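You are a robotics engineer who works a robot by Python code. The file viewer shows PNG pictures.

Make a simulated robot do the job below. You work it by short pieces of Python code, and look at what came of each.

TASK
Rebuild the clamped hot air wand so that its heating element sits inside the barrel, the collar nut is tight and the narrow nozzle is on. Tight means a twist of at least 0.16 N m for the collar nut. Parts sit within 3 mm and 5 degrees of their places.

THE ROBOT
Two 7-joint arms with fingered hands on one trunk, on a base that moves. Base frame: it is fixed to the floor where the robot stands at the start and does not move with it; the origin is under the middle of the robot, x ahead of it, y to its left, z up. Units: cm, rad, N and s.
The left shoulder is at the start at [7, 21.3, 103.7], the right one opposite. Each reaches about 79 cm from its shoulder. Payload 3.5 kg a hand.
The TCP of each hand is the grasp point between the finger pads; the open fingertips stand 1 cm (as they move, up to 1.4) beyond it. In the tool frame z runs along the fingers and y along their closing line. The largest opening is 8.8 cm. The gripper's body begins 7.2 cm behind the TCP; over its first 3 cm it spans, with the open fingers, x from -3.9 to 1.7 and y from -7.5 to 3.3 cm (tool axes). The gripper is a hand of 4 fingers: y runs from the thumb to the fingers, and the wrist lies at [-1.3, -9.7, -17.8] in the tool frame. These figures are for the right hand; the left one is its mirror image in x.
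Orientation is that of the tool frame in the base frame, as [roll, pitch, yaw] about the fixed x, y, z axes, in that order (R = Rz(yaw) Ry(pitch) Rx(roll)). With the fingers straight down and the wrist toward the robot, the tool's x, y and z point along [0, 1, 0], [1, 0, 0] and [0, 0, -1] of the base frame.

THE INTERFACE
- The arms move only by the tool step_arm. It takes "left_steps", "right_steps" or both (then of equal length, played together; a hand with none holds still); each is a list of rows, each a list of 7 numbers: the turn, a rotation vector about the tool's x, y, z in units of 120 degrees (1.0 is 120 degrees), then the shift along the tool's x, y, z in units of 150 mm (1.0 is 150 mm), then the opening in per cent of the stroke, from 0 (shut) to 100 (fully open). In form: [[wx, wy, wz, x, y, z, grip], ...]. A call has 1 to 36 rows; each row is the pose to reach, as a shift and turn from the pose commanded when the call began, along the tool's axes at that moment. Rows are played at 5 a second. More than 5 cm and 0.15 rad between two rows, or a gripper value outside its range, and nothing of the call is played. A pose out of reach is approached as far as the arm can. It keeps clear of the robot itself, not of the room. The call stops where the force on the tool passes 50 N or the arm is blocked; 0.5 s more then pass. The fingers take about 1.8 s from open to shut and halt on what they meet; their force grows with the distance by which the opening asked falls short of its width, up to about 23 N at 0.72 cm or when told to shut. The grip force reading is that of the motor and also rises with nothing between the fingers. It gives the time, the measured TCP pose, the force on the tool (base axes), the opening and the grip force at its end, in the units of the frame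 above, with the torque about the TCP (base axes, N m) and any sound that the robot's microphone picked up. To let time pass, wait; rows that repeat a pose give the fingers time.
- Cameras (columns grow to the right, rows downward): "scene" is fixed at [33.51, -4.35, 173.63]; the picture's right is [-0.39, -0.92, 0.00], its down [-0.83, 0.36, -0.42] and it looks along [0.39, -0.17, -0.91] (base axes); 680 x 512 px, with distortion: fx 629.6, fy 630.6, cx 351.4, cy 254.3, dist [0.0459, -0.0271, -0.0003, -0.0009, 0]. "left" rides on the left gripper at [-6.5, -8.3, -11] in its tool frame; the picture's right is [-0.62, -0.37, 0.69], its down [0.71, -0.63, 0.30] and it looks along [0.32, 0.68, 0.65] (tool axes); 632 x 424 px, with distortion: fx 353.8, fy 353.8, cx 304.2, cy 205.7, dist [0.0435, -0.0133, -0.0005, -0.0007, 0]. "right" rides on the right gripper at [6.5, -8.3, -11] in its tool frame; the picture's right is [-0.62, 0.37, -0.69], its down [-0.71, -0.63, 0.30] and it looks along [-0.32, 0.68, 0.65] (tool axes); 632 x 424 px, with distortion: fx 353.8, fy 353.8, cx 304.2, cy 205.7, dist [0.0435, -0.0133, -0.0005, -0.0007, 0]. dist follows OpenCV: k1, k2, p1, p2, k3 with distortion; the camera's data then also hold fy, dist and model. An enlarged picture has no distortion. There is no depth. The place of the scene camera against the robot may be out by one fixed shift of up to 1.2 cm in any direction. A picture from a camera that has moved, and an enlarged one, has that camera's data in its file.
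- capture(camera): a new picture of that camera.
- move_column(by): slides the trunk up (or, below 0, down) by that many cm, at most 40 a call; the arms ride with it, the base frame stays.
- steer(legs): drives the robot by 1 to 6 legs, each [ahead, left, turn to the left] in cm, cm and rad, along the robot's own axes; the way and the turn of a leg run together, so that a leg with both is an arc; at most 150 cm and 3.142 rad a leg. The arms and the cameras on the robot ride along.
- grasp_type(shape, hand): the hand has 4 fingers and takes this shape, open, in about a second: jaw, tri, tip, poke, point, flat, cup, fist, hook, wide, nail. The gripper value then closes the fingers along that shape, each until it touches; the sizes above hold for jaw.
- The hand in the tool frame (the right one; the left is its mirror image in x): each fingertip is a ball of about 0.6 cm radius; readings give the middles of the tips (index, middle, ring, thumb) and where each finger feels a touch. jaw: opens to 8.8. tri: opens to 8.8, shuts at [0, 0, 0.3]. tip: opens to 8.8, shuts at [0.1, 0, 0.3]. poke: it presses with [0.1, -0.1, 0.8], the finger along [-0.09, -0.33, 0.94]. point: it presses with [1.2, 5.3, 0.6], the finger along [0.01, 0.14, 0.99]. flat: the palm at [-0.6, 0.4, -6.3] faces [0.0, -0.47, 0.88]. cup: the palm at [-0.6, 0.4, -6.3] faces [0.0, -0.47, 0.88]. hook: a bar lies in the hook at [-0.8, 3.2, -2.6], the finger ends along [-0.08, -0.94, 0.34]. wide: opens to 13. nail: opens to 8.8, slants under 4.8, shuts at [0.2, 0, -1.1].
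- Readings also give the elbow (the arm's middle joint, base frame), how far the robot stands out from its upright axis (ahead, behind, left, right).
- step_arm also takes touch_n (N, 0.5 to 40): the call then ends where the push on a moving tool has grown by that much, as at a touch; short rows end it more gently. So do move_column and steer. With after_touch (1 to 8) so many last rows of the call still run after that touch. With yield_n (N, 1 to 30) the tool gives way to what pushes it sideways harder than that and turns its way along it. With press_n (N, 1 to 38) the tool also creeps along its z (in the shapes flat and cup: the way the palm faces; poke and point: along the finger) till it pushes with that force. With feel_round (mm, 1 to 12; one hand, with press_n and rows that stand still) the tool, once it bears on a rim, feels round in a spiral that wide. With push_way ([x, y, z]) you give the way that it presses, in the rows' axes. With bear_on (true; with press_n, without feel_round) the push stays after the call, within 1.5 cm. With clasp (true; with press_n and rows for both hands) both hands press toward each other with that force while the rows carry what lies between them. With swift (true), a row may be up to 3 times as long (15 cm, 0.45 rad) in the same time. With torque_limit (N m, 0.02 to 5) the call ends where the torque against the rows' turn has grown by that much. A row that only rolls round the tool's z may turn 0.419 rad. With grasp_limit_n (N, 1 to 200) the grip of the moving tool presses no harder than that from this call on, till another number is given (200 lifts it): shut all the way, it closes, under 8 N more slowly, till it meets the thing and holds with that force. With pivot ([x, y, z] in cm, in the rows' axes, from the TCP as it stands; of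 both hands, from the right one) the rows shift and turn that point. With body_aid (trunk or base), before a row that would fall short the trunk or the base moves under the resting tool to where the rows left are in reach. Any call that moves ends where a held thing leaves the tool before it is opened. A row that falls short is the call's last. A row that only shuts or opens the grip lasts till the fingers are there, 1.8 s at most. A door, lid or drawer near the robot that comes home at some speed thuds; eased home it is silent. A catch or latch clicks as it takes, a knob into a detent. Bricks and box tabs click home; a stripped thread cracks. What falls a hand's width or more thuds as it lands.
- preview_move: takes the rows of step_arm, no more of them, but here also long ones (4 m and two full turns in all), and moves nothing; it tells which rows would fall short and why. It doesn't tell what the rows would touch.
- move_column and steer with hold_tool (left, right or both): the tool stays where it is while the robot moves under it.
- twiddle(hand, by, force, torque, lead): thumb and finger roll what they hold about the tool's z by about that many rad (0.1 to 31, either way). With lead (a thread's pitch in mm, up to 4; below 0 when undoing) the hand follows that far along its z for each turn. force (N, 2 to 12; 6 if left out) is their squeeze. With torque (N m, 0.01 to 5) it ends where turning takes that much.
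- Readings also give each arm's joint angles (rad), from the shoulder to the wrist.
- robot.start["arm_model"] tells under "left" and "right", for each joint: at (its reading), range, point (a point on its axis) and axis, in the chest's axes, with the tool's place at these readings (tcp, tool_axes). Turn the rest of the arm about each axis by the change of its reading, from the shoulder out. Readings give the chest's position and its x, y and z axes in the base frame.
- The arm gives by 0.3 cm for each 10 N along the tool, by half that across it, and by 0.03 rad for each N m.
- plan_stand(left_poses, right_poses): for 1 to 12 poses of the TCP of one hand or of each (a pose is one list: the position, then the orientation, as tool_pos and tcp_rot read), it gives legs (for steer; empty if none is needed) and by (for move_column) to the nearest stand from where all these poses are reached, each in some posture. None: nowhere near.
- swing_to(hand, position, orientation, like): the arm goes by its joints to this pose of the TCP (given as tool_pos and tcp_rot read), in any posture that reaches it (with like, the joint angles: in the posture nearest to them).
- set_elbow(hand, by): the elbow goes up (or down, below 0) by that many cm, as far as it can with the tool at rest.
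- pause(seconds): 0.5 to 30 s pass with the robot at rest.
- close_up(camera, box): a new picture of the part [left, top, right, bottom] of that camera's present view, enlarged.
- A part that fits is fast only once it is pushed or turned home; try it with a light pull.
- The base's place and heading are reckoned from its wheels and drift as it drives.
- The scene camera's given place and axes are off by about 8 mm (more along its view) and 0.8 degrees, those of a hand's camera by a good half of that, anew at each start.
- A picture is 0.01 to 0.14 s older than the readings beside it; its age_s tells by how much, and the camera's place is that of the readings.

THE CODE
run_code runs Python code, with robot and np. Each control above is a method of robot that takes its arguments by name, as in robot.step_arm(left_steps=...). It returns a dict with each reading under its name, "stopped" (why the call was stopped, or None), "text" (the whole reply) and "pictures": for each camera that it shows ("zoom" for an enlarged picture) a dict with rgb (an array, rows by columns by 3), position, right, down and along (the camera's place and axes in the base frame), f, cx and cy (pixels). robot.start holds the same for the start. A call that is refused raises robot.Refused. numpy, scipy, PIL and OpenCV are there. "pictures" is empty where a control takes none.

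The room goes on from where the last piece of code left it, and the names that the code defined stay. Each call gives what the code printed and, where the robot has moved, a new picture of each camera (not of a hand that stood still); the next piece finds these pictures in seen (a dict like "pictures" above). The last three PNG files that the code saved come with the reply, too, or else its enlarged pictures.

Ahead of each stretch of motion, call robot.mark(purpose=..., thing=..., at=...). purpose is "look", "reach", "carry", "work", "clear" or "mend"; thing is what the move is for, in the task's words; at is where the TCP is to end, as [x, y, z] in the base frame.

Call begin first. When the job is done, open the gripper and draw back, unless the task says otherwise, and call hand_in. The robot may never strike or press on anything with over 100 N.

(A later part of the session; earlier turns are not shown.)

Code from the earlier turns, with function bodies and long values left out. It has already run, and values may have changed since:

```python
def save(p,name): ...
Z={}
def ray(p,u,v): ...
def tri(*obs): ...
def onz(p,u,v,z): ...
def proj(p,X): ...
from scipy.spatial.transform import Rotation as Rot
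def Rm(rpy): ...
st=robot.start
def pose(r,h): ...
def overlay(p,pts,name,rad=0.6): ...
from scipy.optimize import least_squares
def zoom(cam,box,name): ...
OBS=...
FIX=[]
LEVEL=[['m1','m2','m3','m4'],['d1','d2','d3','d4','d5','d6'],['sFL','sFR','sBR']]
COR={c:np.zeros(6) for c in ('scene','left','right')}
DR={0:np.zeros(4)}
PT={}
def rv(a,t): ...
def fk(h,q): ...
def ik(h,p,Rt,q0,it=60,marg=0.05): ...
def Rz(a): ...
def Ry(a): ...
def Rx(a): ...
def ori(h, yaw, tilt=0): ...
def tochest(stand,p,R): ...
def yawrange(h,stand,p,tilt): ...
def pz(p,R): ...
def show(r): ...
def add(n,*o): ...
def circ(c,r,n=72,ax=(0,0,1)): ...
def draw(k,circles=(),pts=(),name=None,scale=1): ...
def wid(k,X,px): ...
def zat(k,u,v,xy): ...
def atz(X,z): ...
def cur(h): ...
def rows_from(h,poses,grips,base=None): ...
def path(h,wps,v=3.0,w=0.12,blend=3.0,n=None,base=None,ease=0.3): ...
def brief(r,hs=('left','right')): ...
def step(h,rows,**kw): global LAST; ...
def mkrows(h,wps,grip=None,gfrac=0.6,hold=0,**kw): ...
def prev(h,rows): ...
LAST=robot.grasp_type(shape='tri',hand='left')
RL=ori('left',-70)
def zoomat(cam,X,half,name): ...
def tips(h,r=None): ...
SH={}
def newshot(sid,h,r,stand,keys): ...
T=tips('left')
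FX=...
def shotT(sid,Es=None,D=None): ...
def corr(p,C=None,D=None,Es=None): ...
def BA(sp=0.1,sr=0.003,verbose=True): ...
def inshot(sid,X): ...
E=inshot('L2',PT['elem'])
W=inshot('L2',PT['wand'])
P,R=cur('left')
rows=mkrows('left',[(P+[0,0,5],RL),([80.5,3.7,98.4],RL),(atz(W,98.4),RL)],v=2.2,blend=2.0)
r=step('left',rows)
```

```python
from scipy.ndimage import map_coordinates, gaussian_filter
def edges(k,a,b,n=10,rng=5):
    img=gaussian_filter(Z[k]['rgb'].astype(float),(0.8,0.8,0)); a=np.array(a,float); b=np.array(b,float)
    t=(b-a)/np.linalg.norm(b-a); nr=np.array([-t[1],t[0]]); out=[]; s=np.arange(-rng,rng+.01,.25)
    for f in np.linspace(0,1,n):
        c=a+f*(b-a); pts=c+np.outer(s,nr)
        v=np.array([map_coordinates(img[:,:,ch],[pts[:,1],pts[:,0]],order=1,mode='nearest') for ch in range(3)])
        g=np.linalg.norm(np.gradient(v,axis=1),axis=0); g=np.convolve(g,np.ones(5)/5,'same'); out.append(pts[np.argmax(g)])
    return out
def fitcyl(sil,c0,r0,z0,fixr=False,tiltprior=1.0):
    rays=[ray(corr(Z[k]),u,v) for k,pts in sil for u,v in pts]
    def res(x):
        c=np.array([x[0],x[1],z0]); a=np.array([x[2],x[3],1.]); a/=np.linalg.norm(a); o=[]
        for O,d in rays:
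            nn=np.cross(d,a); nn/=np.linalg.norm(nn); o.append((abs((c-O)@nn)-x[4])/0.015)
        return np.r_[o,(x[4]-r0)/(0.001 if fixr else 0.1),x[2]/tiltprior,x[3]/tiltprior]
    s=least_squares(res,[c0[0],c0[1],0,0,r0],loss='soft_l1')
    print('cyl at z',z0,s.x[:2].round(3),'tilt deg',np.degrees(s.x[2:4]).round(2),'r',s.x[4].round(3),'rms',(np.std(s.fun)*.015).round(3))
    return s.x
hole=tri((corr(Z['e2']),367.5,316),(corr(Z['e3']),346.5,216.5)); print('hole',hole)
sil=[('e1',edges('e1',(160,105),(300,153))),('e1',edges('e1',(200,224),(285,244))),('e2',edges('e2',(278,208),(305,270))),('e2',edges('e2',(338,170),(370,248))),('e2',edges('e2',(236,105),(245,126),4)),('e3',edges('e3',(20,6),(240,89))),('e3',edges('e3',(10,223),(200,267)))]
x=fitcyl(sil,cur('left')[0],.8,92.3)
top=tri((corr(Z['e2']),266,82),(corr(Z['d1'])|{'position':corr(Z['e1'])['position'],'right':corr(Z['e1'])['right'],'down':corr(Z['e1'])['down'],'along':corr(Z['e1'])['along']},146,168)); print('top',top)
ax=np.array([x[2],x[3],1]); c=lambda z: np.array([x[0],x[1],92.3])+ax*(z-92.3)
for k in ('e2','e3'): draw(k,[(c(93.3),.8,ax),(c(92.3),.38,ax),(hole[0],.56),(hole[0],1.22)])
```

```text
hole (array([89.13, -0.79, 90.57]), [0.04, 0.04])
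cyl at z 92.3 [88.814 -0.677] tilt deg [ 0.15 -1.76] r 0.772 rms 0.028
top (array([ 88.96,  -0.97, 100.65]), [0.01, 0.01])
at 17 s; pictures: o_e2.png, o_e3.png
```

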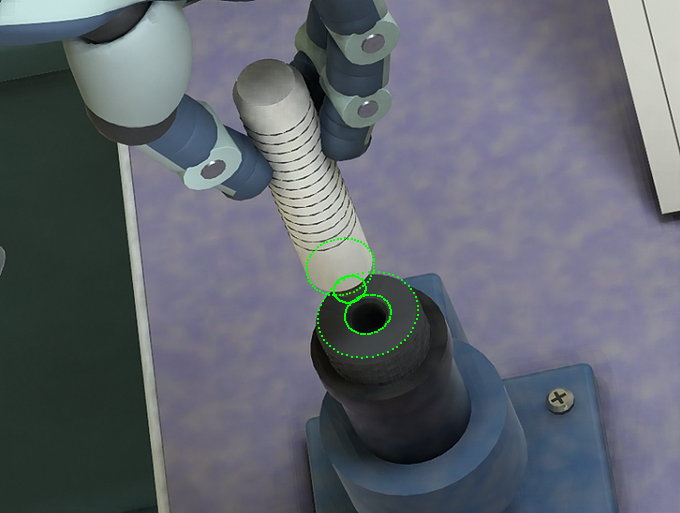

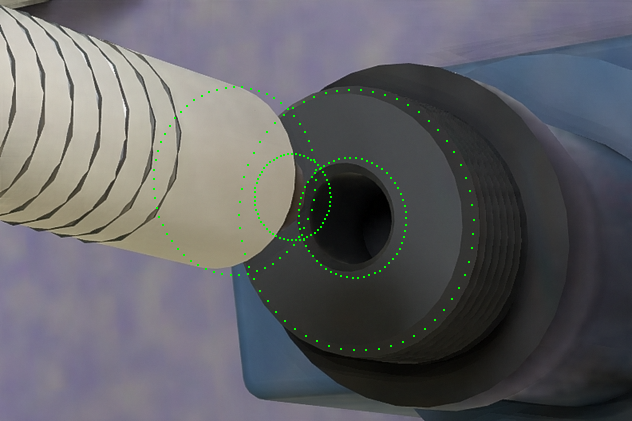

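```python
def align(a):
    a=np.array(a,float); a/=np.linalg.norm(a); c=np.cross(a,[0,0,1.]); return Rot.from_rotvec(c).as_matrix()
P,R=cur('left'); pin=P+[-0.22,0.08,-6.3]
Ra=align([0.012,-0.028,1]); pin2=pin+[0.29,-0.07,-1.4]
rows=mkrows('left',[(pin2+Ra@(P-pin),Ra@R)],n=3)
r=step('left',rows,touch_n=3)
zoomat('scene',atz(W,92),40,'f2'); zoomat('left',atz(W,91),55,'f3')
```

```text
stopped: None t 18.1 chest [30.06, -4.21, 110.99]
left [89.23 -0.63 97.14] z-axis [ 0.01  -0.027 -1.   ] F [0.5, -0.4, 0.9] T [0.01, -0.02, -0.02] w 0.55 g 10.2 [[-0.73, 0.92, 0.4], [0.7, 0.94, 0.34], [2.1, -0.39, -5.51], [-0.08, -1.12, 0.33]]
left_touch: [[-0.48, 0.7, 0.34], [0.45, 0.73, 0.59], -, [-0.05, -0.66, 0.28]]
left joints allow a turn about the tool's z of: [0.873, -2.094]
at 18 s; pictures: scene, left, f2.png, f3.png
```

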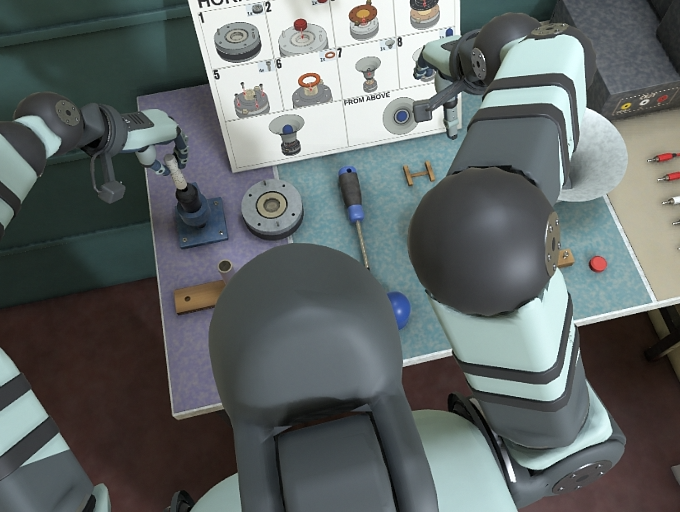

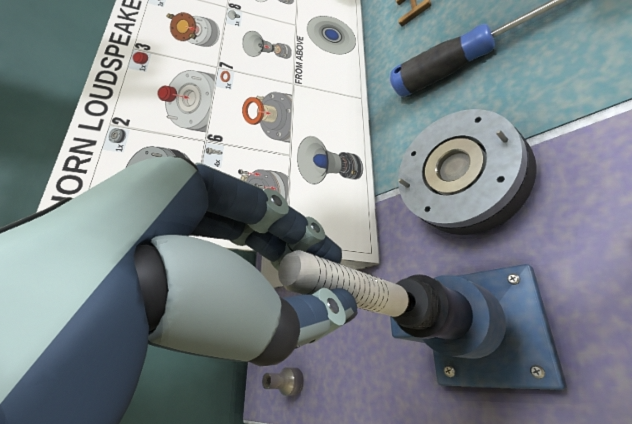

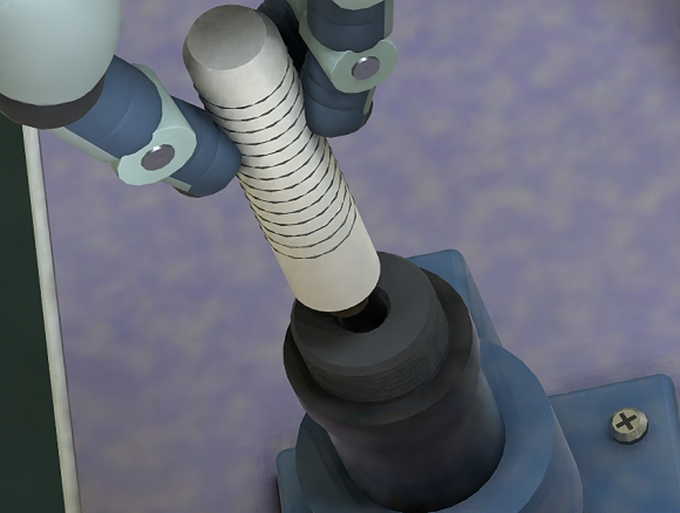

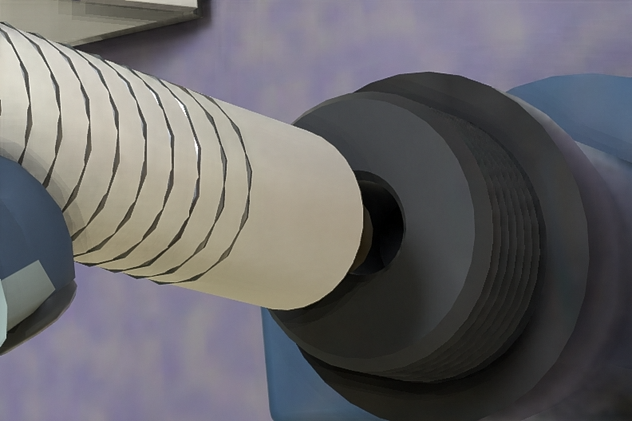

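```python
hole2=tri((corr(Z['f2']),360,309),(corr(Z['f3']),351,223)); print('hole',hole2, proj(corr(Z['f2']),hole[0]),proj(corr(Z['f3']),hole[0]))
sil=[('f3',edges('f3',(60,42),(300,126))),('f3',edges('f3',(90,268),(265,308))),('f2',edges('f2',(247,190),(292,288))),('f2',edges('f2',(332,150),(377,252))),('f2',edges('f2',(186,65),(200,97),4))]
x=fitcyl(sil,cur('left')[0],.78,91.0)
```

```text
hole (array([89.12, -0.74, 90.58]), [0.02, 0.02]) [362.50621657 306.71503515] [351.4987411  218.78148545]
cyl at z 91.0 [89.15  -0.611] tilt deg [-0.61 -0.33] r 0.783 rms 0.035
at 18 s; pictures: none, as the robot has not moved
```

```python
P,R=cur('left')
ps=[(P+[-0.02,-0.13,-0.15],R)]+[(P+[-0.02,-0.13,-0.15-0.25*i],R) for i in range(1,8)]
r=step('left',rows_from('left',ps,[0]*len(ps)),touch_n=4)
zoomat('scene',atz(W,92),40,'f2'); zoomat('left',atz(W,91),55,'f3')
```

```text
stopped: stopped in row 8 (left hand): the force on the tool changed by as much as was asked; the commanded pose now lies on the row's line, as far along as the tool got t 20.3 chest [30.03, -4.16, 110.99]
left [89.34 -0.8  95.68] z-axis [ 0.009 -0.025 -1.   ] F [-1.2, 2.4, 0.4] T [0.02, -0.01, 0.0] w 0.57 g 10.4 [[-0.73, 0.92, 0.4], [0.73, 0.82, 0.31], [2.1, -0.39, -5.51], [-0.08, -1.12, 0.33]]
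left_touch: [[-0.53, 0.7, 0.39], [0.31, 0.56, 0.46], -, [-0.06, -0.78, 0.3]]
left joints allow a turn about the tool's z of: [1.047, -2.094]
heard: snap
stopped in row 8 (left hand): the force on the tool changed by as much as was asked; the commanded pose now lies on the row's line, as far along as the tool got
at 20 s; pictures: scene, left, f2.png, f3.png
```

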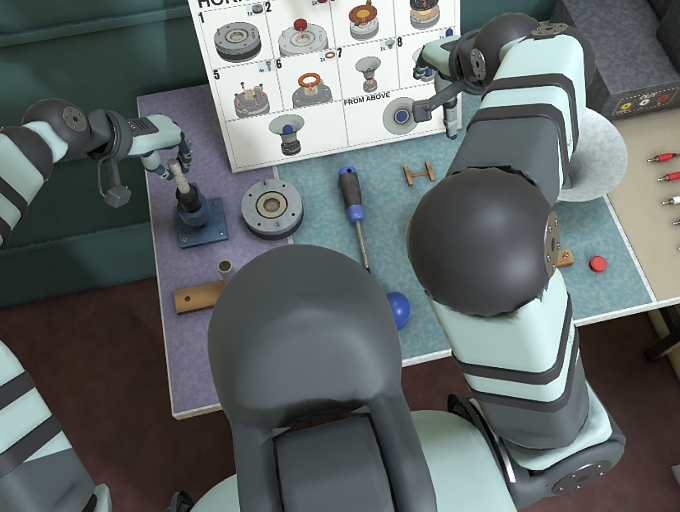

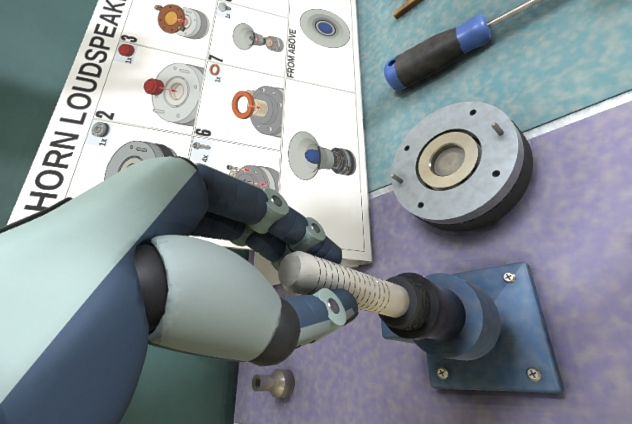

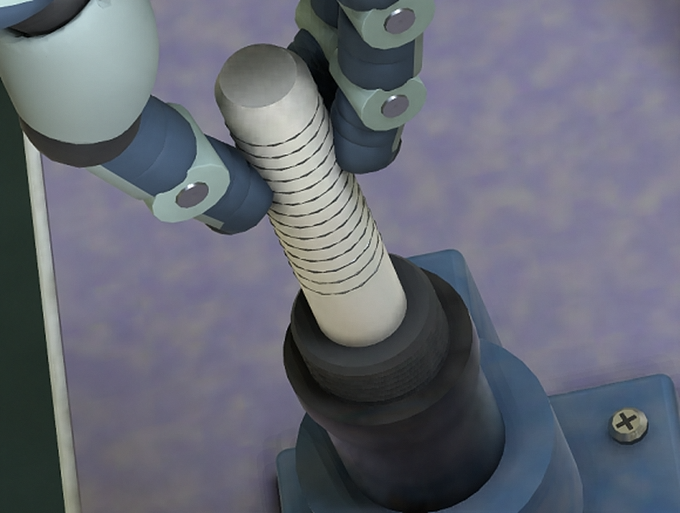

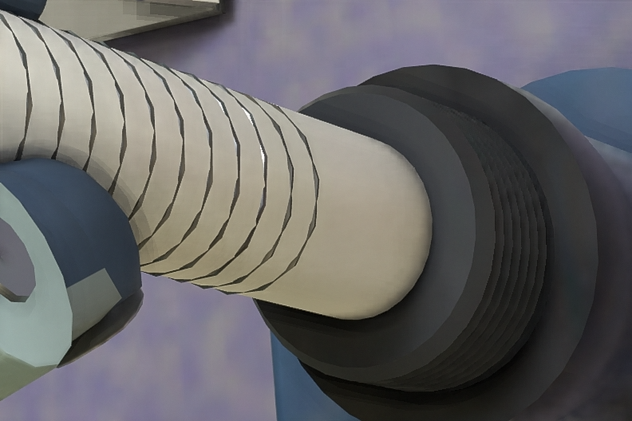

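```python
P,R=cur('left'); PEL=P.copy()
B=inshot('L2',PT['barrel'])
robot.mark(purpose='clear',thing='heating element',at=[P[0],P[1],100])
r=step('left',[[0,0,0,0,0,0,38]])
robot.mark(purpose='reach',thing='barrel',at=[B[0],B[1],86.4])
P,R=cur('left')
rows=mkrows('left',[(P+[0,0,5.0],R),([82,-1.5,100.5],RL),(atz(B,94),RL),(atz(B,90.3),RL)],grip=45,v=2.6,blend=1.8)
print(len(rows)); r=step('left',rows)
newshot('L3','left',LAST,1,[])
zoomat('left',atz(B,85),95,'g1'); zoomat('scene',atz(B,89),45,'g2'); zoom('left',[130,200,330,424],'g3')
```

```text
stopped: None t 21.9 chest [30.05, -4.22, 110.99]
left [89.32 -0.97 95.65] z-axis [ 0.009 -0.025 -1.   ] F [0.2, 0.5, -0.1] T [0.03, -0.01, 0.06] w 3.41 g 0.0 [[-0.79, 2.32, 0.42], [0.68, 2.31, 0.31], [2.09, -0.56, -4.72], [0.05, -2.4, 0.26]]
left_mean force: [-0.1, 0.84, 0.01]
right_mean force: [0.13, -0.01, -0.09]
left joints allow a turn about the tool's z of: [1.047, -2.094]
14
stopped: None t 25.2 chest [30.0, -4.22, 110.99]
left [75.69 -2.42 90.43] z-axis [ 0.003 -0.005 -1.   ] F [0.2, 0.8, -0.3] T [0.02, 0.02, -0.03] w 3.65 g 0.1 [[-0.78, 2.54, 0.39], [0.7, 2.61, 0.4], [2.09, -0.56, -4.72], [-0.05, -2.64, 0.3]]
left joints allow a turn about the tool's z of: [2.443, -1.396]
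at 25 s; pictures: scene, left, g1.png, g2.png, g3.png
```

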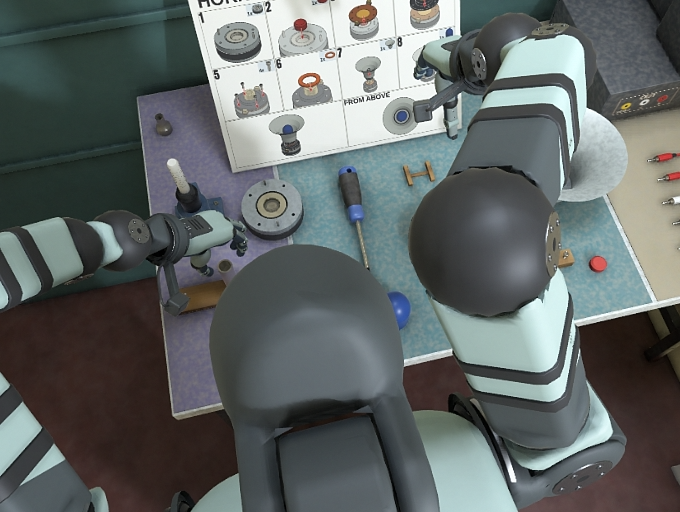

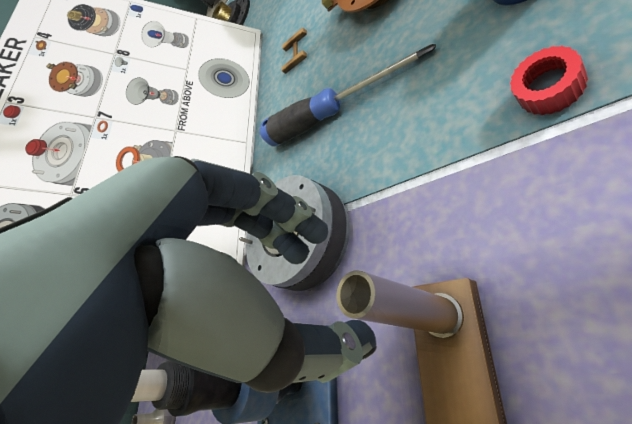

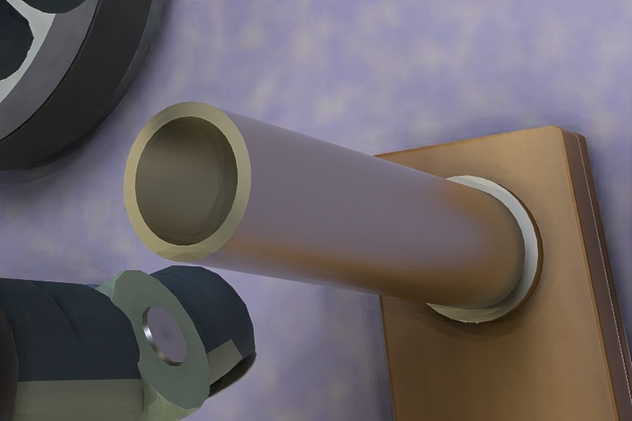

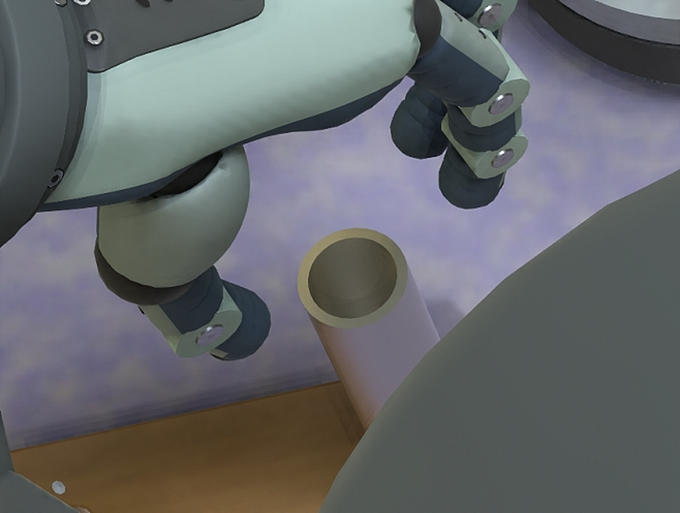

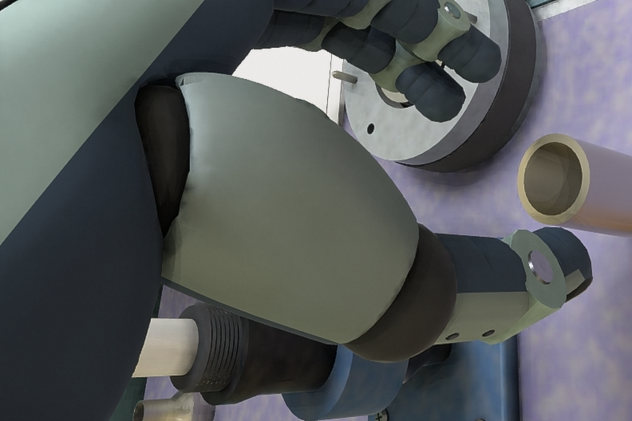

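```python
zoom('left',[490,35,610,125],'g4'); zoom('left',[170,30,330,150],'g5')
for k in ('g1','g3','g4','g5'): Z[k]['shot']='L3'
SH['L2b']=dict(h='left',P=np.array([89.1,-0.85,98.64]),stand=1,e=np.zeros(6))
for k in ('e1','e3'): Z[k]['shot']='L2b'
```

```text
at 25 s; pictures: g4.png, g5.png
```

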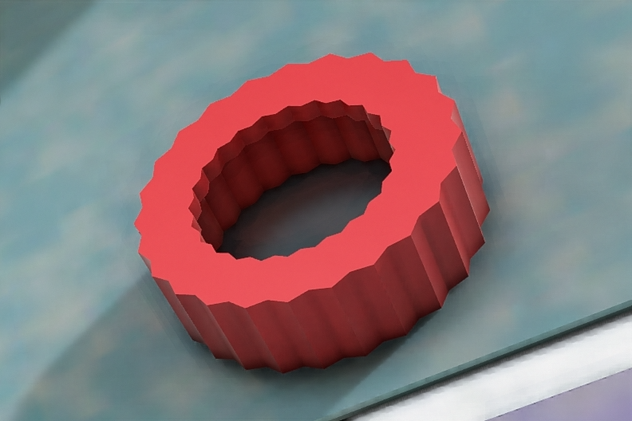

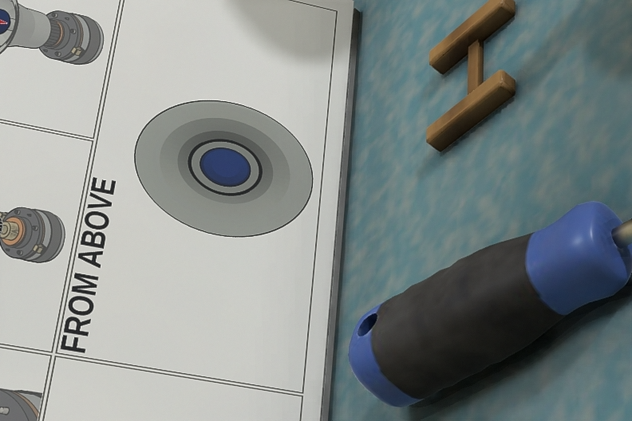

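```python
add('barrel',('g1',187.5,181),('g2',353,278)); add('nut',('g4',293,179)); add('blue',('g5',226,167)); add('j1',('g5',95,140)); add('j2',('g5',303,394)); add('j3',('g5',53,355)); add('m1',('g3',370.5,128))
add('wand',('e3',346.5,216.5),('e2',367.5,316)); add('sBL',('e1',457,392)); add('sBR',('e2',560,400))
T=tips('left')
FX+=[('g2',471,178,T[0],3,'L3'),('g2',421,127,T[1],3,'L3'),('g2',235,323,T[3],4,'L3')]
BA(sp=0.15,sr=0.004)
for n in ('wand','elem','barrel','nut','noz','matFL','sFL'): print(n,PT[n].round(2),inshot('L3',PT[n]).round(2),inshot('L2b',PT[n]).round(2))
```

```text
cost 31.964328956544943
scene [0.26 0.36 0.52] [ 0.09 -0.1   0.63]
left [-0.3  -0.49  0.25] [-0.15 -0.09  0.05]
right [-0.02 -0.25  0.73] [ 0.1  -0.   -0.09]
[ 0.309 -0.086 -0.003  0.003]
L0 [-0.   -0.04 -0.1 ] [ 0.07  0.06 -0.11]
R0 [0.02 0.04 0.09] [0.1  0.06 0.1 ]
L1 [ 0.   -0.11 -0.04] [ 0.   -0.01 -0.07]
R1 [-0.04  0.    0.05] [-0.18 -0.14 -0.09]
L2 [ 0.01 -0.03  0.03] [-0.01 -0.06  0.15]
L3 [ 0.01  0.05 -0.02] [-0.08  0.1   0.08]
L2b [ 0.    0.09 -0.  ] [0.08 0.01 0.02]
[('fix', 'tleft', [-9.1, 3.9]), ('fix', 'tleft', [-4.4, -5.9]), ('fix', 'tleft', [-1.3, -3.1]), ('fix', 'tl2', [-35.5, -13.2]), ('fix', 'tright', [-1.0, 2.9]), ('fix', 'tright', [-3.6, -4.7]), ('fix', 'tright', [-6.2, 1.5]), ('fix', 'tr2', [7.8, -26.2]), ('fix', 'ts', [0.5, 3.1]), ('fix', 'b5', [10.3, -4.0]), ('fix', 'b5', [2.5, -5.9]), ('fix', 'c4', [3.4, 7.5]), ('fix', 'c4', [3.1, 14.5]), ('fix', 'c4', [-4.6, -6.1]), ('fix', 'c2', [-4.5, -0.4]), ('fix', 'g2', [5.7, 1.6])]
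wand [89.27 -0.81 90.27] [89.26 -0.88 90.31] [89.27 -0.91 90.27]
elem [77.09  5.24 86.89] [77.09  5.2  86.92] [77.09  5.14 86.88]
barrel [75.74 -2.19 88.19] [75.74 -2.24 88.21] [75.74 -2.29 88.19]
nut [ 64.78 -13.46  79.99] [ 64.77 -13.48  79.97] [ 64.78 -13.57  80.  ]
noz [ 57.5  -33.56  82.6 ] [ 57.46 -33.57  82.55] [ 57.49 -33.66  82.64]
matFL [60.82 12.44 79.04] [60.85 12.43 79.05] [60.82 12.34 79.02]
sFL [87.41  2.57 79.24] [87.42  2.52 79.28] [87.41  2.46 79.23]
at 25 s; pictures: none, as the robot has not moved
```

```python
B=inshot('L3',PT['barrel'])
rows=mkrows('left',[([75.71,-2.17,86.3],RL)],grip=38,v=1.5,gfrac=1)
r=step('left',rows,touch_n=6)
if not r['stopped']:
    r=step('left',[[0,0,0,0,0,0,0]],grasp_limit_n=10)
    zoomat('left',atz(B,84),120,'h1'); zoomat('scene',atz(B,88),45,'h2')
```

```text
stopped: None t 27.2 chest [30.02, -4.22, 110.99]
left [75.7  -1.85 86.18] z-axis [ 0.003 -0.005 -1.   ] F [0.0, 0.5, -0.2] T [-0.02, -0.01, 0.01] w 3.19 g 0.0 [[-0.8, 2.37, 0.41], [0.71, 2.27, 0.29], [2.09, -0.56, -4.72], [-0.05, -2.45, 0.23]]
left joints allow a turn about the tool's z of: [2.443, -1.571]
stopped: None t 28.5 chest [30.02, -4.23, 110.99]
left [75.7  -1.86 86.19] z-axis [ 0.003 -0.005 -1.   ] F [-0.2, 1.0, 0.5] T [0.02, 0.0, 0.02] w 1.16 g 7.1 [[-0.8, 1.12, 0.41], [0.85, 1.31, 0.35], [2.07, -0.61, -4.85], [0.07, -1.38, 0.34]]
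left_mean force: [0.0, -0.09, -0.03]
left_touch: [[-0.63, 0.84, 0.41], [0.59, 1.04, 0.3], -, [0.08, -0.97, 0.32]]
right_mean force: [-0.1, 0.28, 0.23]
left joints allow a turn about the tool's z of: [2.443, -1.571]
at 29 s; pictures: scene, left, h1.png, h2.png
```

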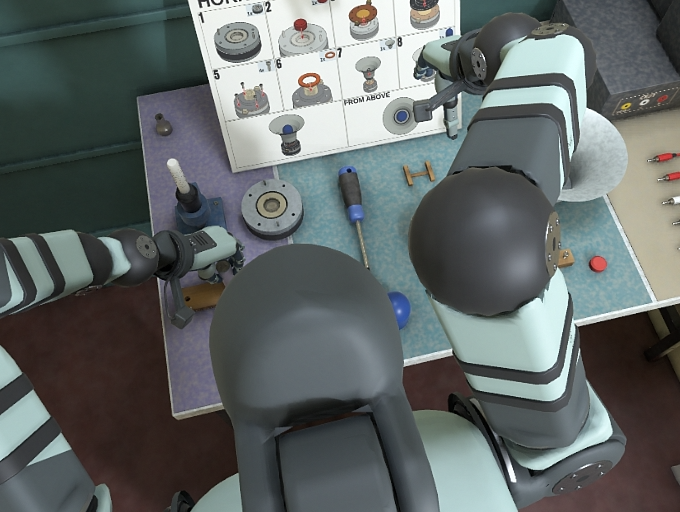

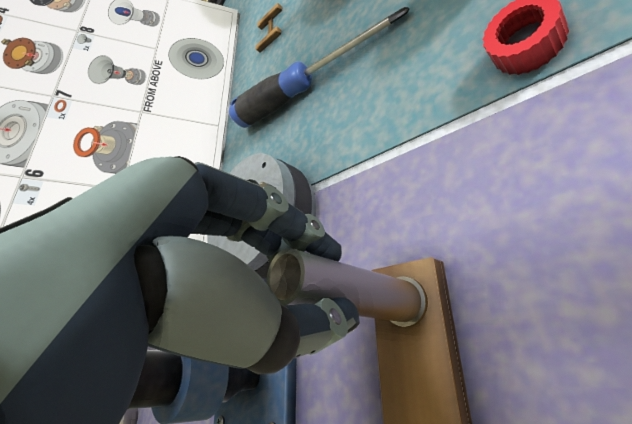

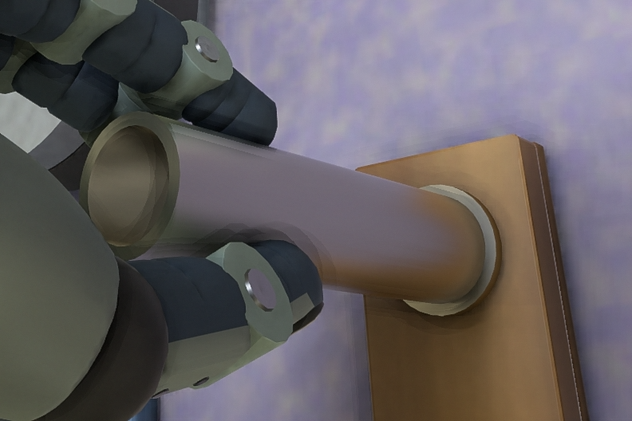

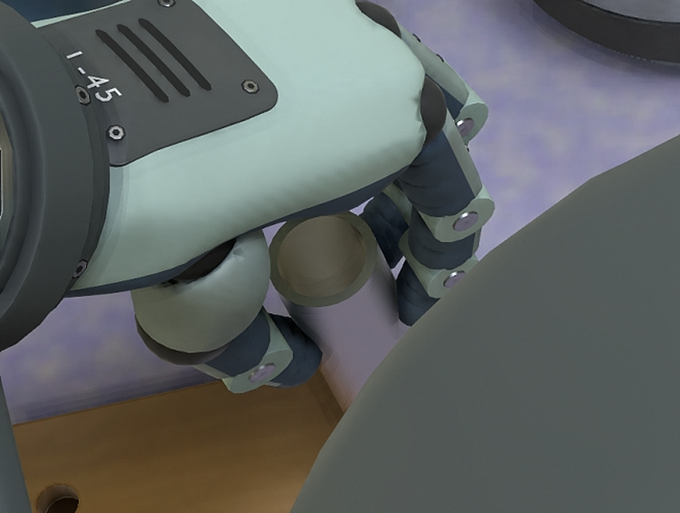

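```python
W=inshot('L2b',PT['wand'])
robot.mark(purpose='carry',thing='barrel',at=[W[0],W[1],97.1])
P,R=cur('left')
rows=mkrows('left',[(P+[0,-0.15,2.5],R),(P+[0,-0.15,13],R),([82,-1.4,105.9],R),(atz(W,105.9),R)],v=2.4,blend=2.0,ease=0.33)
print(len(rows),[round(-x[5]*15,1) for x in rows]); pr=prev('left',rows)
if 'every row is in reach' in pr['text']:
    r=step('left',rows)
    zoomat('left',atz(W,100),110,'i1'); zoomat('scene',atz(W,101),55,'i2'); zoomat('left',atz(W,98.3),55,'i3')
```

```text
19 [0.2, 0.7, 1.7, 3.0, 4.6, 6.7, 9.0, 11.3, 13.4, 15.1, 16.8, 18.5, 19.5, 19.7, 19.7, 19.7, 19.7, 19.7, 19.7]
preview: every row is in reach
left fingertips at the last pose, as now bent (base frame): [[89.0, -2.3, 105.5], [90.5, -1.8, 105.6], [91.1, 0.4, 110.7], [88.9, 0.5, 105.6]]
stopped: None t 32.7 chest [30.2, -4.07, 111.08]
left [ 89.18  -1.02 105.95] z-axis [ 0.002 -0.005 -1.   ] F [-0.3, 0.0, -1.0] T [0.0, 0.01, 0.0] w 1.01 g 7.2 [[-0.69, 1.13, 0.39], [0.67, 1.33, 0.29], [2.07, -0.36, -5.52], [0.07, -1.38, 0.34]]
left_touch: [[-0.5, 0.9, 0.37], [0.56, 0.93, 0.32], -, [0.16, -0.99, 0.32]]
left joints allow a turn about the tool's z of: [0.524, -1.745]
at 33 s; pictures: scene, left, i1.png, i2.png, i3.png
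```

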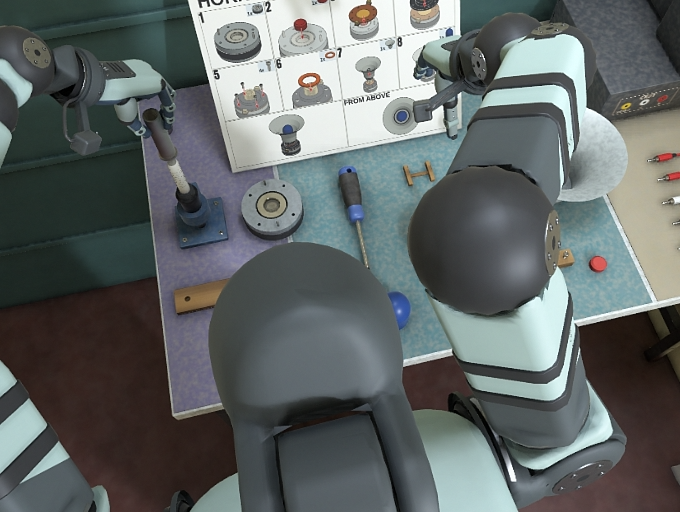

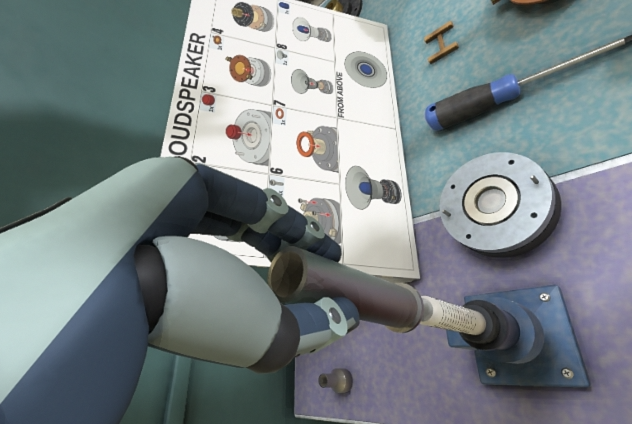

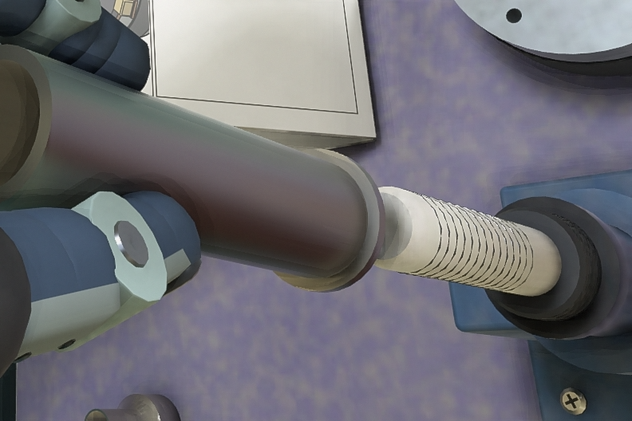

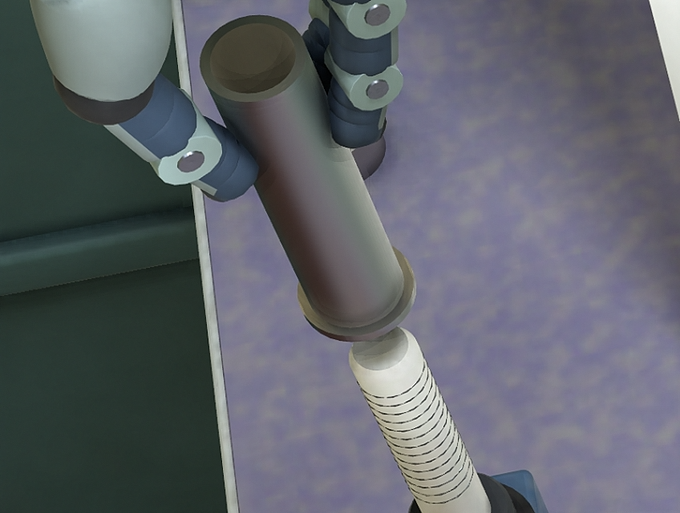

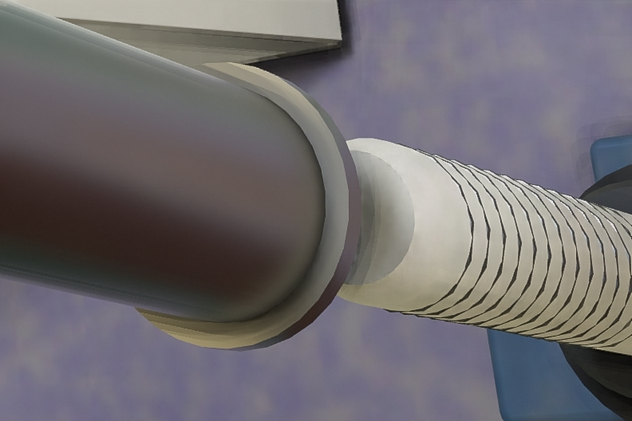

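```python
silE=[('i3',edges('i3',(385,141),(575,198))),('i3',edges('i3',(385,309),(555,340))),('i1',edges('i1',(415,194),(490,215))),('i1',edges('i1',(400,272),(480,287))),('i2',edges('i2',(353,372),(410,495))),('i2',edges('i2',(418,347),(474,470)))]
xe=fitcyl(silE,W,.78,97.6)
silB=[('i3',edges('i3',(50,7),(190,65))),('i3',edges('i3',(10,276),(130,306))),('i1',edges('i1',(160,99),(290,151))),('i1',edges('i1',(205,254),(270,270))),('i2',edges('i2',(258,198),(296,280))),('i2',edges('i2',(205,80),(220,115),4)),('i2',edges('i2',(358,170),(392,245))),('i2',edges('i2',(302,42),(318,78),4))]
xb=fitcyl(silB,W,1.08,99.1)
li=corr(Z['i1']); topB=tri((corr(Z['i2']),252.5,58),(corr(Z['h1'])|{k:li[k] for k in ('position','right','down','along')},130,186)); print('barrel top',topB)
print('flange',tri((corr(Z['i2']),357,285),(corr(Z['i3']),226,204)),'elem top',tri((corr(Z['i2']),380,348),(corr(Z['i3']),358,217)))
def axpt(x,z0,z): return np.array([x[0]+x[2]*(z-z0),x[1]+x[3]*(z-z0),z])
ab=[xb[2],xb[3],1]
for k in ('i2','i3'): draw(k,[(axpt(xb,99.1,99.3),1.33,ab),(axpt(xb,99.1,108),1.08,ab),(axpt(xe,97.6,97.7),.6)])
```

```text
cyl at z 97.6 [89.052 -0.856] tilt deg [ 0.95 -0.44] r 0.772 rms 0.025
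cyl at z 99.1 [89.485 -0.886] tilt deg [-2.34 -0.72] r 1.063 rms 0.017
barrel top (array([ 89.32,  -0.98, 108.15]), [0.03, 0.03])
flange (array([89.51, -0.92, 99.7 ]), [0.02, 0.02]) elem top (array([89.05, -0.85, 97.92]), [0.03, 0.03])
at 33 s; pictures: o_i2.png, o_i3.png
```

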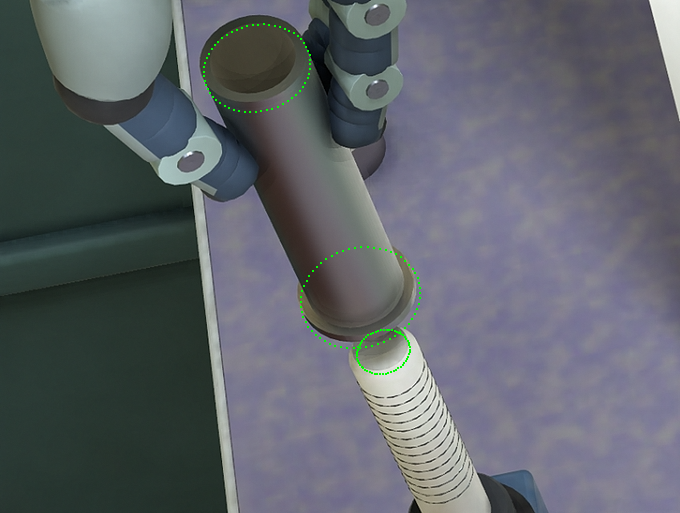

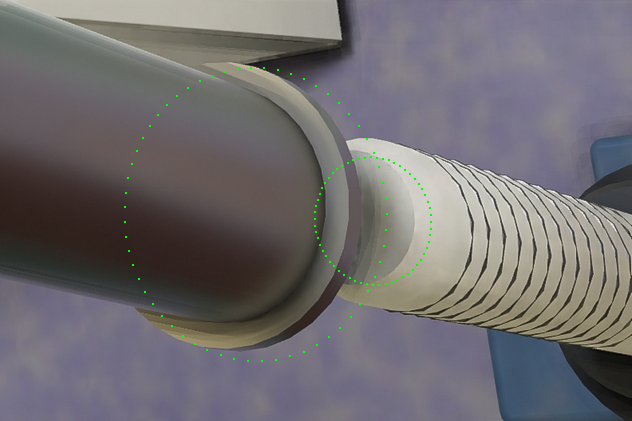

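```python
P,R=cur('left'); bot=P+[0.33,0.05,-6.5]
Ra=align([-0.031,-0.008,1]); bot2=bot+[-0.43,0.05,-1.15]
rows=mkrows('left',[(bot2+Ra@(P-bot),Ra@R)],n=3)
r=step('left',rows,touch_n=3)
zoomat('left',atz(W,100),110,'j1'); zoomat('scene',atz(W,101),55,'j2'); zoomat('left',atz(W,98.0),55,'j3')
```

```text
stopped: None t 33.7 chest [30.21, -4.07, 111.08]
left [ 89.01  -0.72 104.74] z-axis [-0.031 -0.012 -0.999] F [-0.5, 1.0, 0.1] T [0.01, 0.01, -0.05] w 1.01 g 6.6 [[-0.69, 1.13, 0.39], [0.67, 1.33, 0.29], [2.07, -0.36, -5.52], [0.07, -1.38, 0.34]]
left_touch: [[-0.47, 0.9, 0.45], [0.57, 0.95, 0.31], -, [0.13, -1.12, 0.32]]
left joints allow a turn about the tool's z of: [0.524, -1.745]
at 34 s; pictures: scene, left, j1.png, j2.png, j3.png
```

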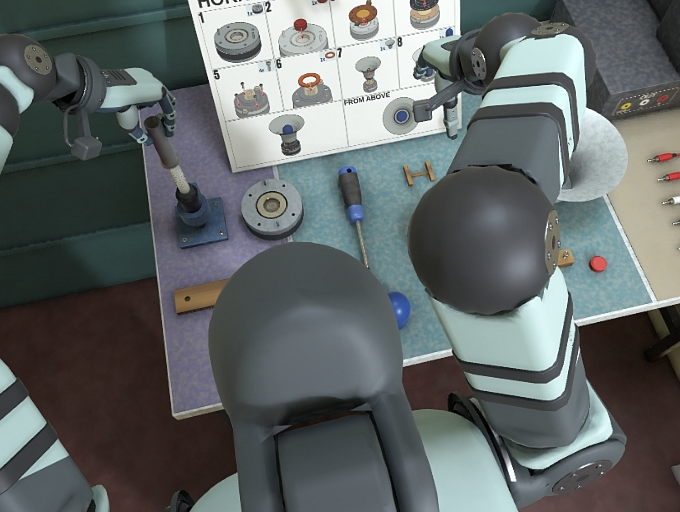

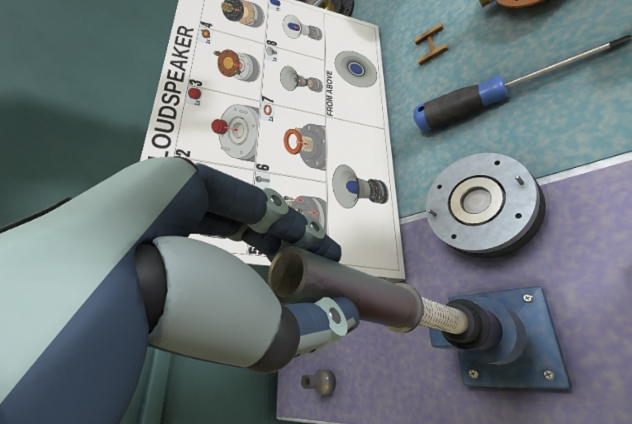

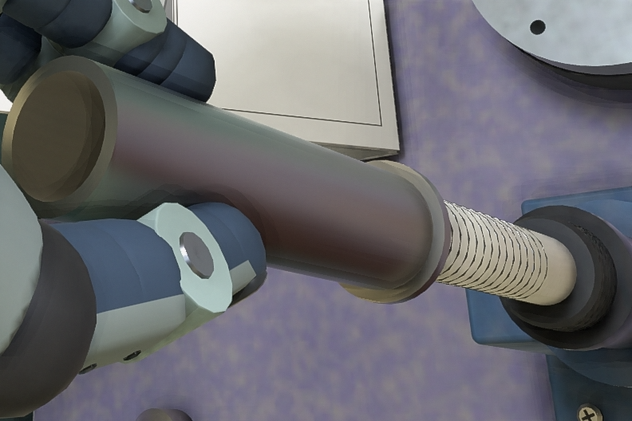

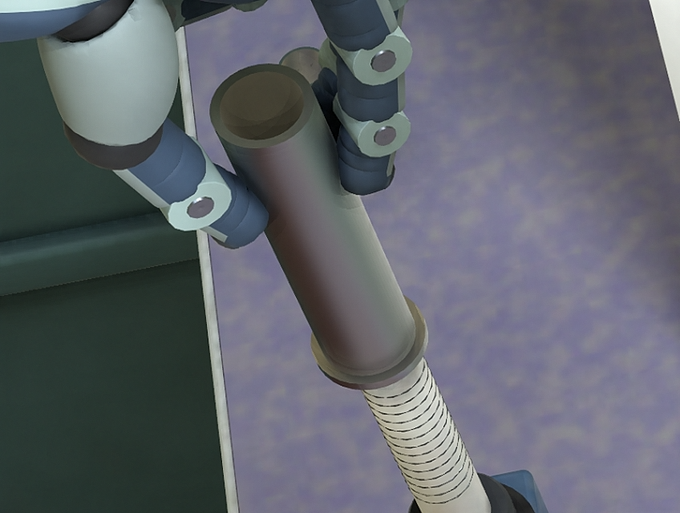

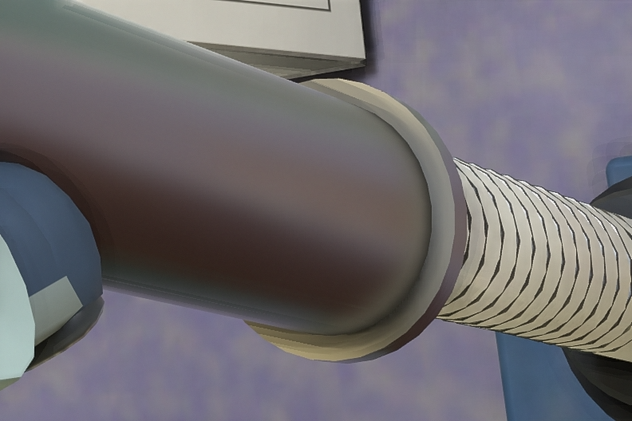

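```python
silE=[('j3',edges('j3',(462,159),(580,202))),('j3',edges('j3',(445,320),(560,346))),('j1',edges('j1',(450,203),(505,222))),('j1',edges('j1',(442,282),(490,293))),('j2',edges('j2',(366,395),(410,495))),('j2',edges('j2',(426,363),(474,470)))]
xe=fitcyl(silE,W,.775,97.9,fixr=True,tiltprior=0.01)
silB=[('j3',edges('j3',(120,12),(285,79))),('j3',edges('j3',(110,288),(240,320))),('j1',edges('j1',(225,111),(350,160))),('j1',edges('j1',(272,266),(335,282))),('j2',edges('j2',(268,238),(310,328))),('j2',edges('j2',(213,125),(228,158),4)),('j2',edges('j2',(368,215),(404,293))),('j2',edges('j2',(312,92),(328,126),4))]
xb=fitcyl(silB,W,1.07,97.9)
```

```text
cyl at z 97.9 [88.917 -0.867] tilt deg [ 0.06 -0.36] r 0.772 rms 0.023
cyl at z 97.9 [88.91  -0.714] tilt deg [-0.16 -0.36] r 1.059 rms 0.013
at 34 s; pictures: none, as the robot has not moved
```

```python
P,R=cur('left')
ps=[(P+[0.02,-0.12,-0.15],R),(P+[0.02,-0.12,-0.45],R)]+[(P+[0.02+0.01*i,-0.12,-0.45-0.48*i],R) for i in range(1,16)]+[(P+[0.17,-0.12,-7.65-0.25*i],R) for i in range(1,4)]
r=step('left',rows_from('left',ps,[0]*len(ps)),touch_n=4)
zoomat('scene',atz(W,94),50,'k2'); zoomat('left',atz(W,91),60,'k3')
```

```text
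stopped: stopped in row 20 (left hand): the force on the tool changed by as much as was asked; the commanded pose now lies on the row's line, as far along as the tool got t 38.1 chest [30.2, -4.07, 111.07]
left [89.28 -0.78 97.03] z-axis [-0.031 -0.012 -0.999] F [0.2, 0.4, -0.1] T [0.01, -0.01, 0.01] w 1.23 g 9.3 [[-1.0, 1.12, 0.4], [0.68, 1.14, 0.37], [2.07, -0.36, -5.52], [0.11, -1.47, 0.32]]
left_touch: [[-0.71, 0.83, 0.44], [0.62, 0.86, 0.3], -, [0.02, -1.03, 0.26]]
left joints allow a turn about the tool's z of: [0.698, -1.92]
heard: pop
stopped in row 20 (left hand): the force on the tool changed by as much as was asked; the commanded pose now lies on the row's line, as far along as the tool got
at 38 s; pictures: scene, left, k2.png, k3.png
```

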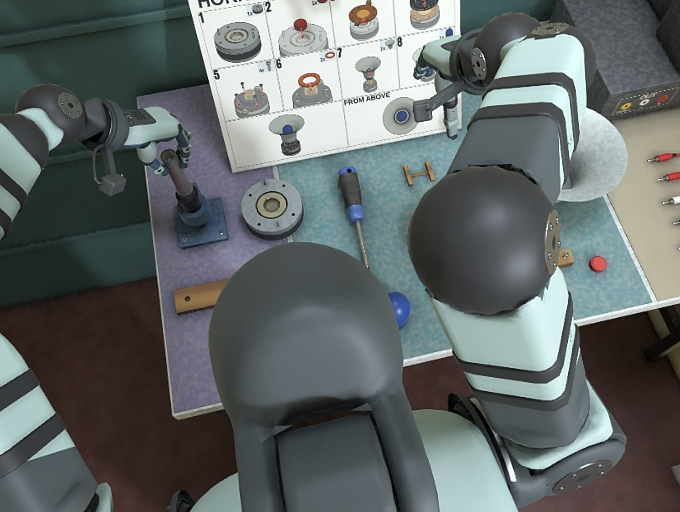

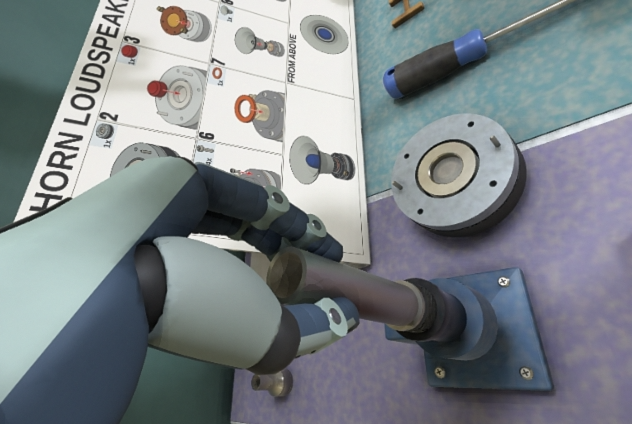

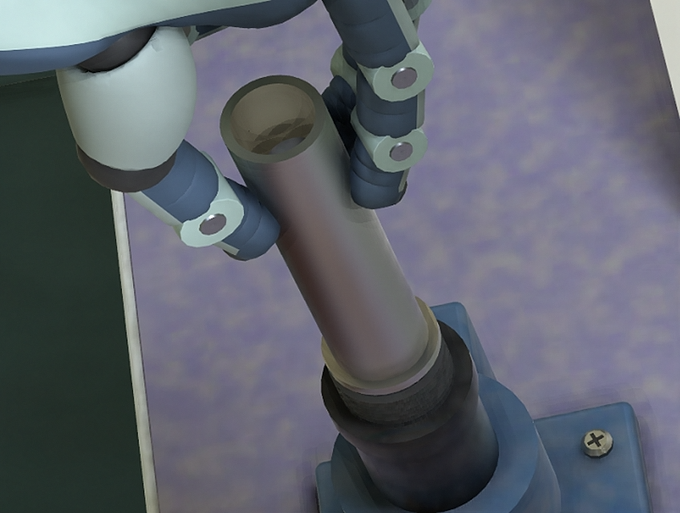

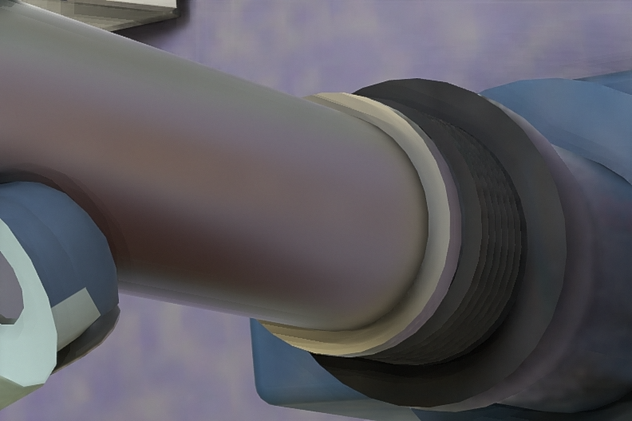

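```python
PB=cur('left')[0].copy()
N=PT['nut'].copy(); NZ=PT['noz'].copy()
for yaw in (0,30,50,70,90,110):
    r=robot.preview_move(right_steps=rows_from('right',[(atz(NZ,92),ori('right',yaw)),(atz(NZ,79.6),ori('right',yaw))],[100,100]))
    print(yaw,r['text'].split('right fingertips')[0][:400])
for yaw in (-40,-20,0,20):
    r=robot.preview_move(left_steps=rows_from('left',[(atz(W,103),RL),(atz(N,90),ori('left',yaw,40)),(atz(N,79.3),ori('left',yaw,40)),(atz(N,90),ori('left',yaw,40)),(atz(W,102),ori('left',60,40)),(atz(W,90),ori('left',70,40)),(atz(W,90),ori('left',10,40)),(atz(W,90),ori('left',-55,40))],[0]*8))
    print('L',yaw,r['text'].split('left fingertips')[0][:500])
print('nut base',zat('g4',326,246,N), zat('z7',288,235,N),zat('z5',338,287,N))
draw('g4',[(N,1.8),(atz(N,N[2]-1.5),1.8),(N,1.15)])
zoom('scene',[110,100,220,182],'k4')
```

```text
0 right hand would fall short: row 1, 2 (row 1: joint 4 at its end (1 is at the shoulder); short by 11.5 cm and 0.052 rad; the last pose is in reach with the trunk moved by 5.0 cm; with body_aid the robot looks for a place from which the rows are in reach)

30 right hand would fall short: row 1, 2 (row 1: joint 4 at its end (1 is at the shoulder); short by 8.8 cm and 0.209 rad; another posture of the arm reaches the last pose; with body_aid the robot looks for a place from which the rows are in reach)

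50 right hand would fall short: row 1 (row 1: joint 4 at its end (1 is at the shoulder); short by 1.3 cm and 0.035 rad; another posture of the arm reaches the last pose; with body_aid the robot looks for a place from which the rows are in reach)

70 every row is in reach

90 every row is in reach

110 every row is in reach

L -40 every row is in reach

L -20 every row is in reach

L 0 every row is in reach

L 20 left hand would fall short: row 2, 3, 4 (row 2: the arm would meet the robot's body; short by 1.5 cm and 0.087 rad; another posture of the arm reaches the last pose; with body_aid the robot looks for a place from which the rows are in reach)

nut base [ 64.77 -13.46  78.31] [ 64.78 -13.46  78.18] [ 64.79 -13.44  78.08]
at 38 s; pictures: scene, o_g4.png, k4.png
```

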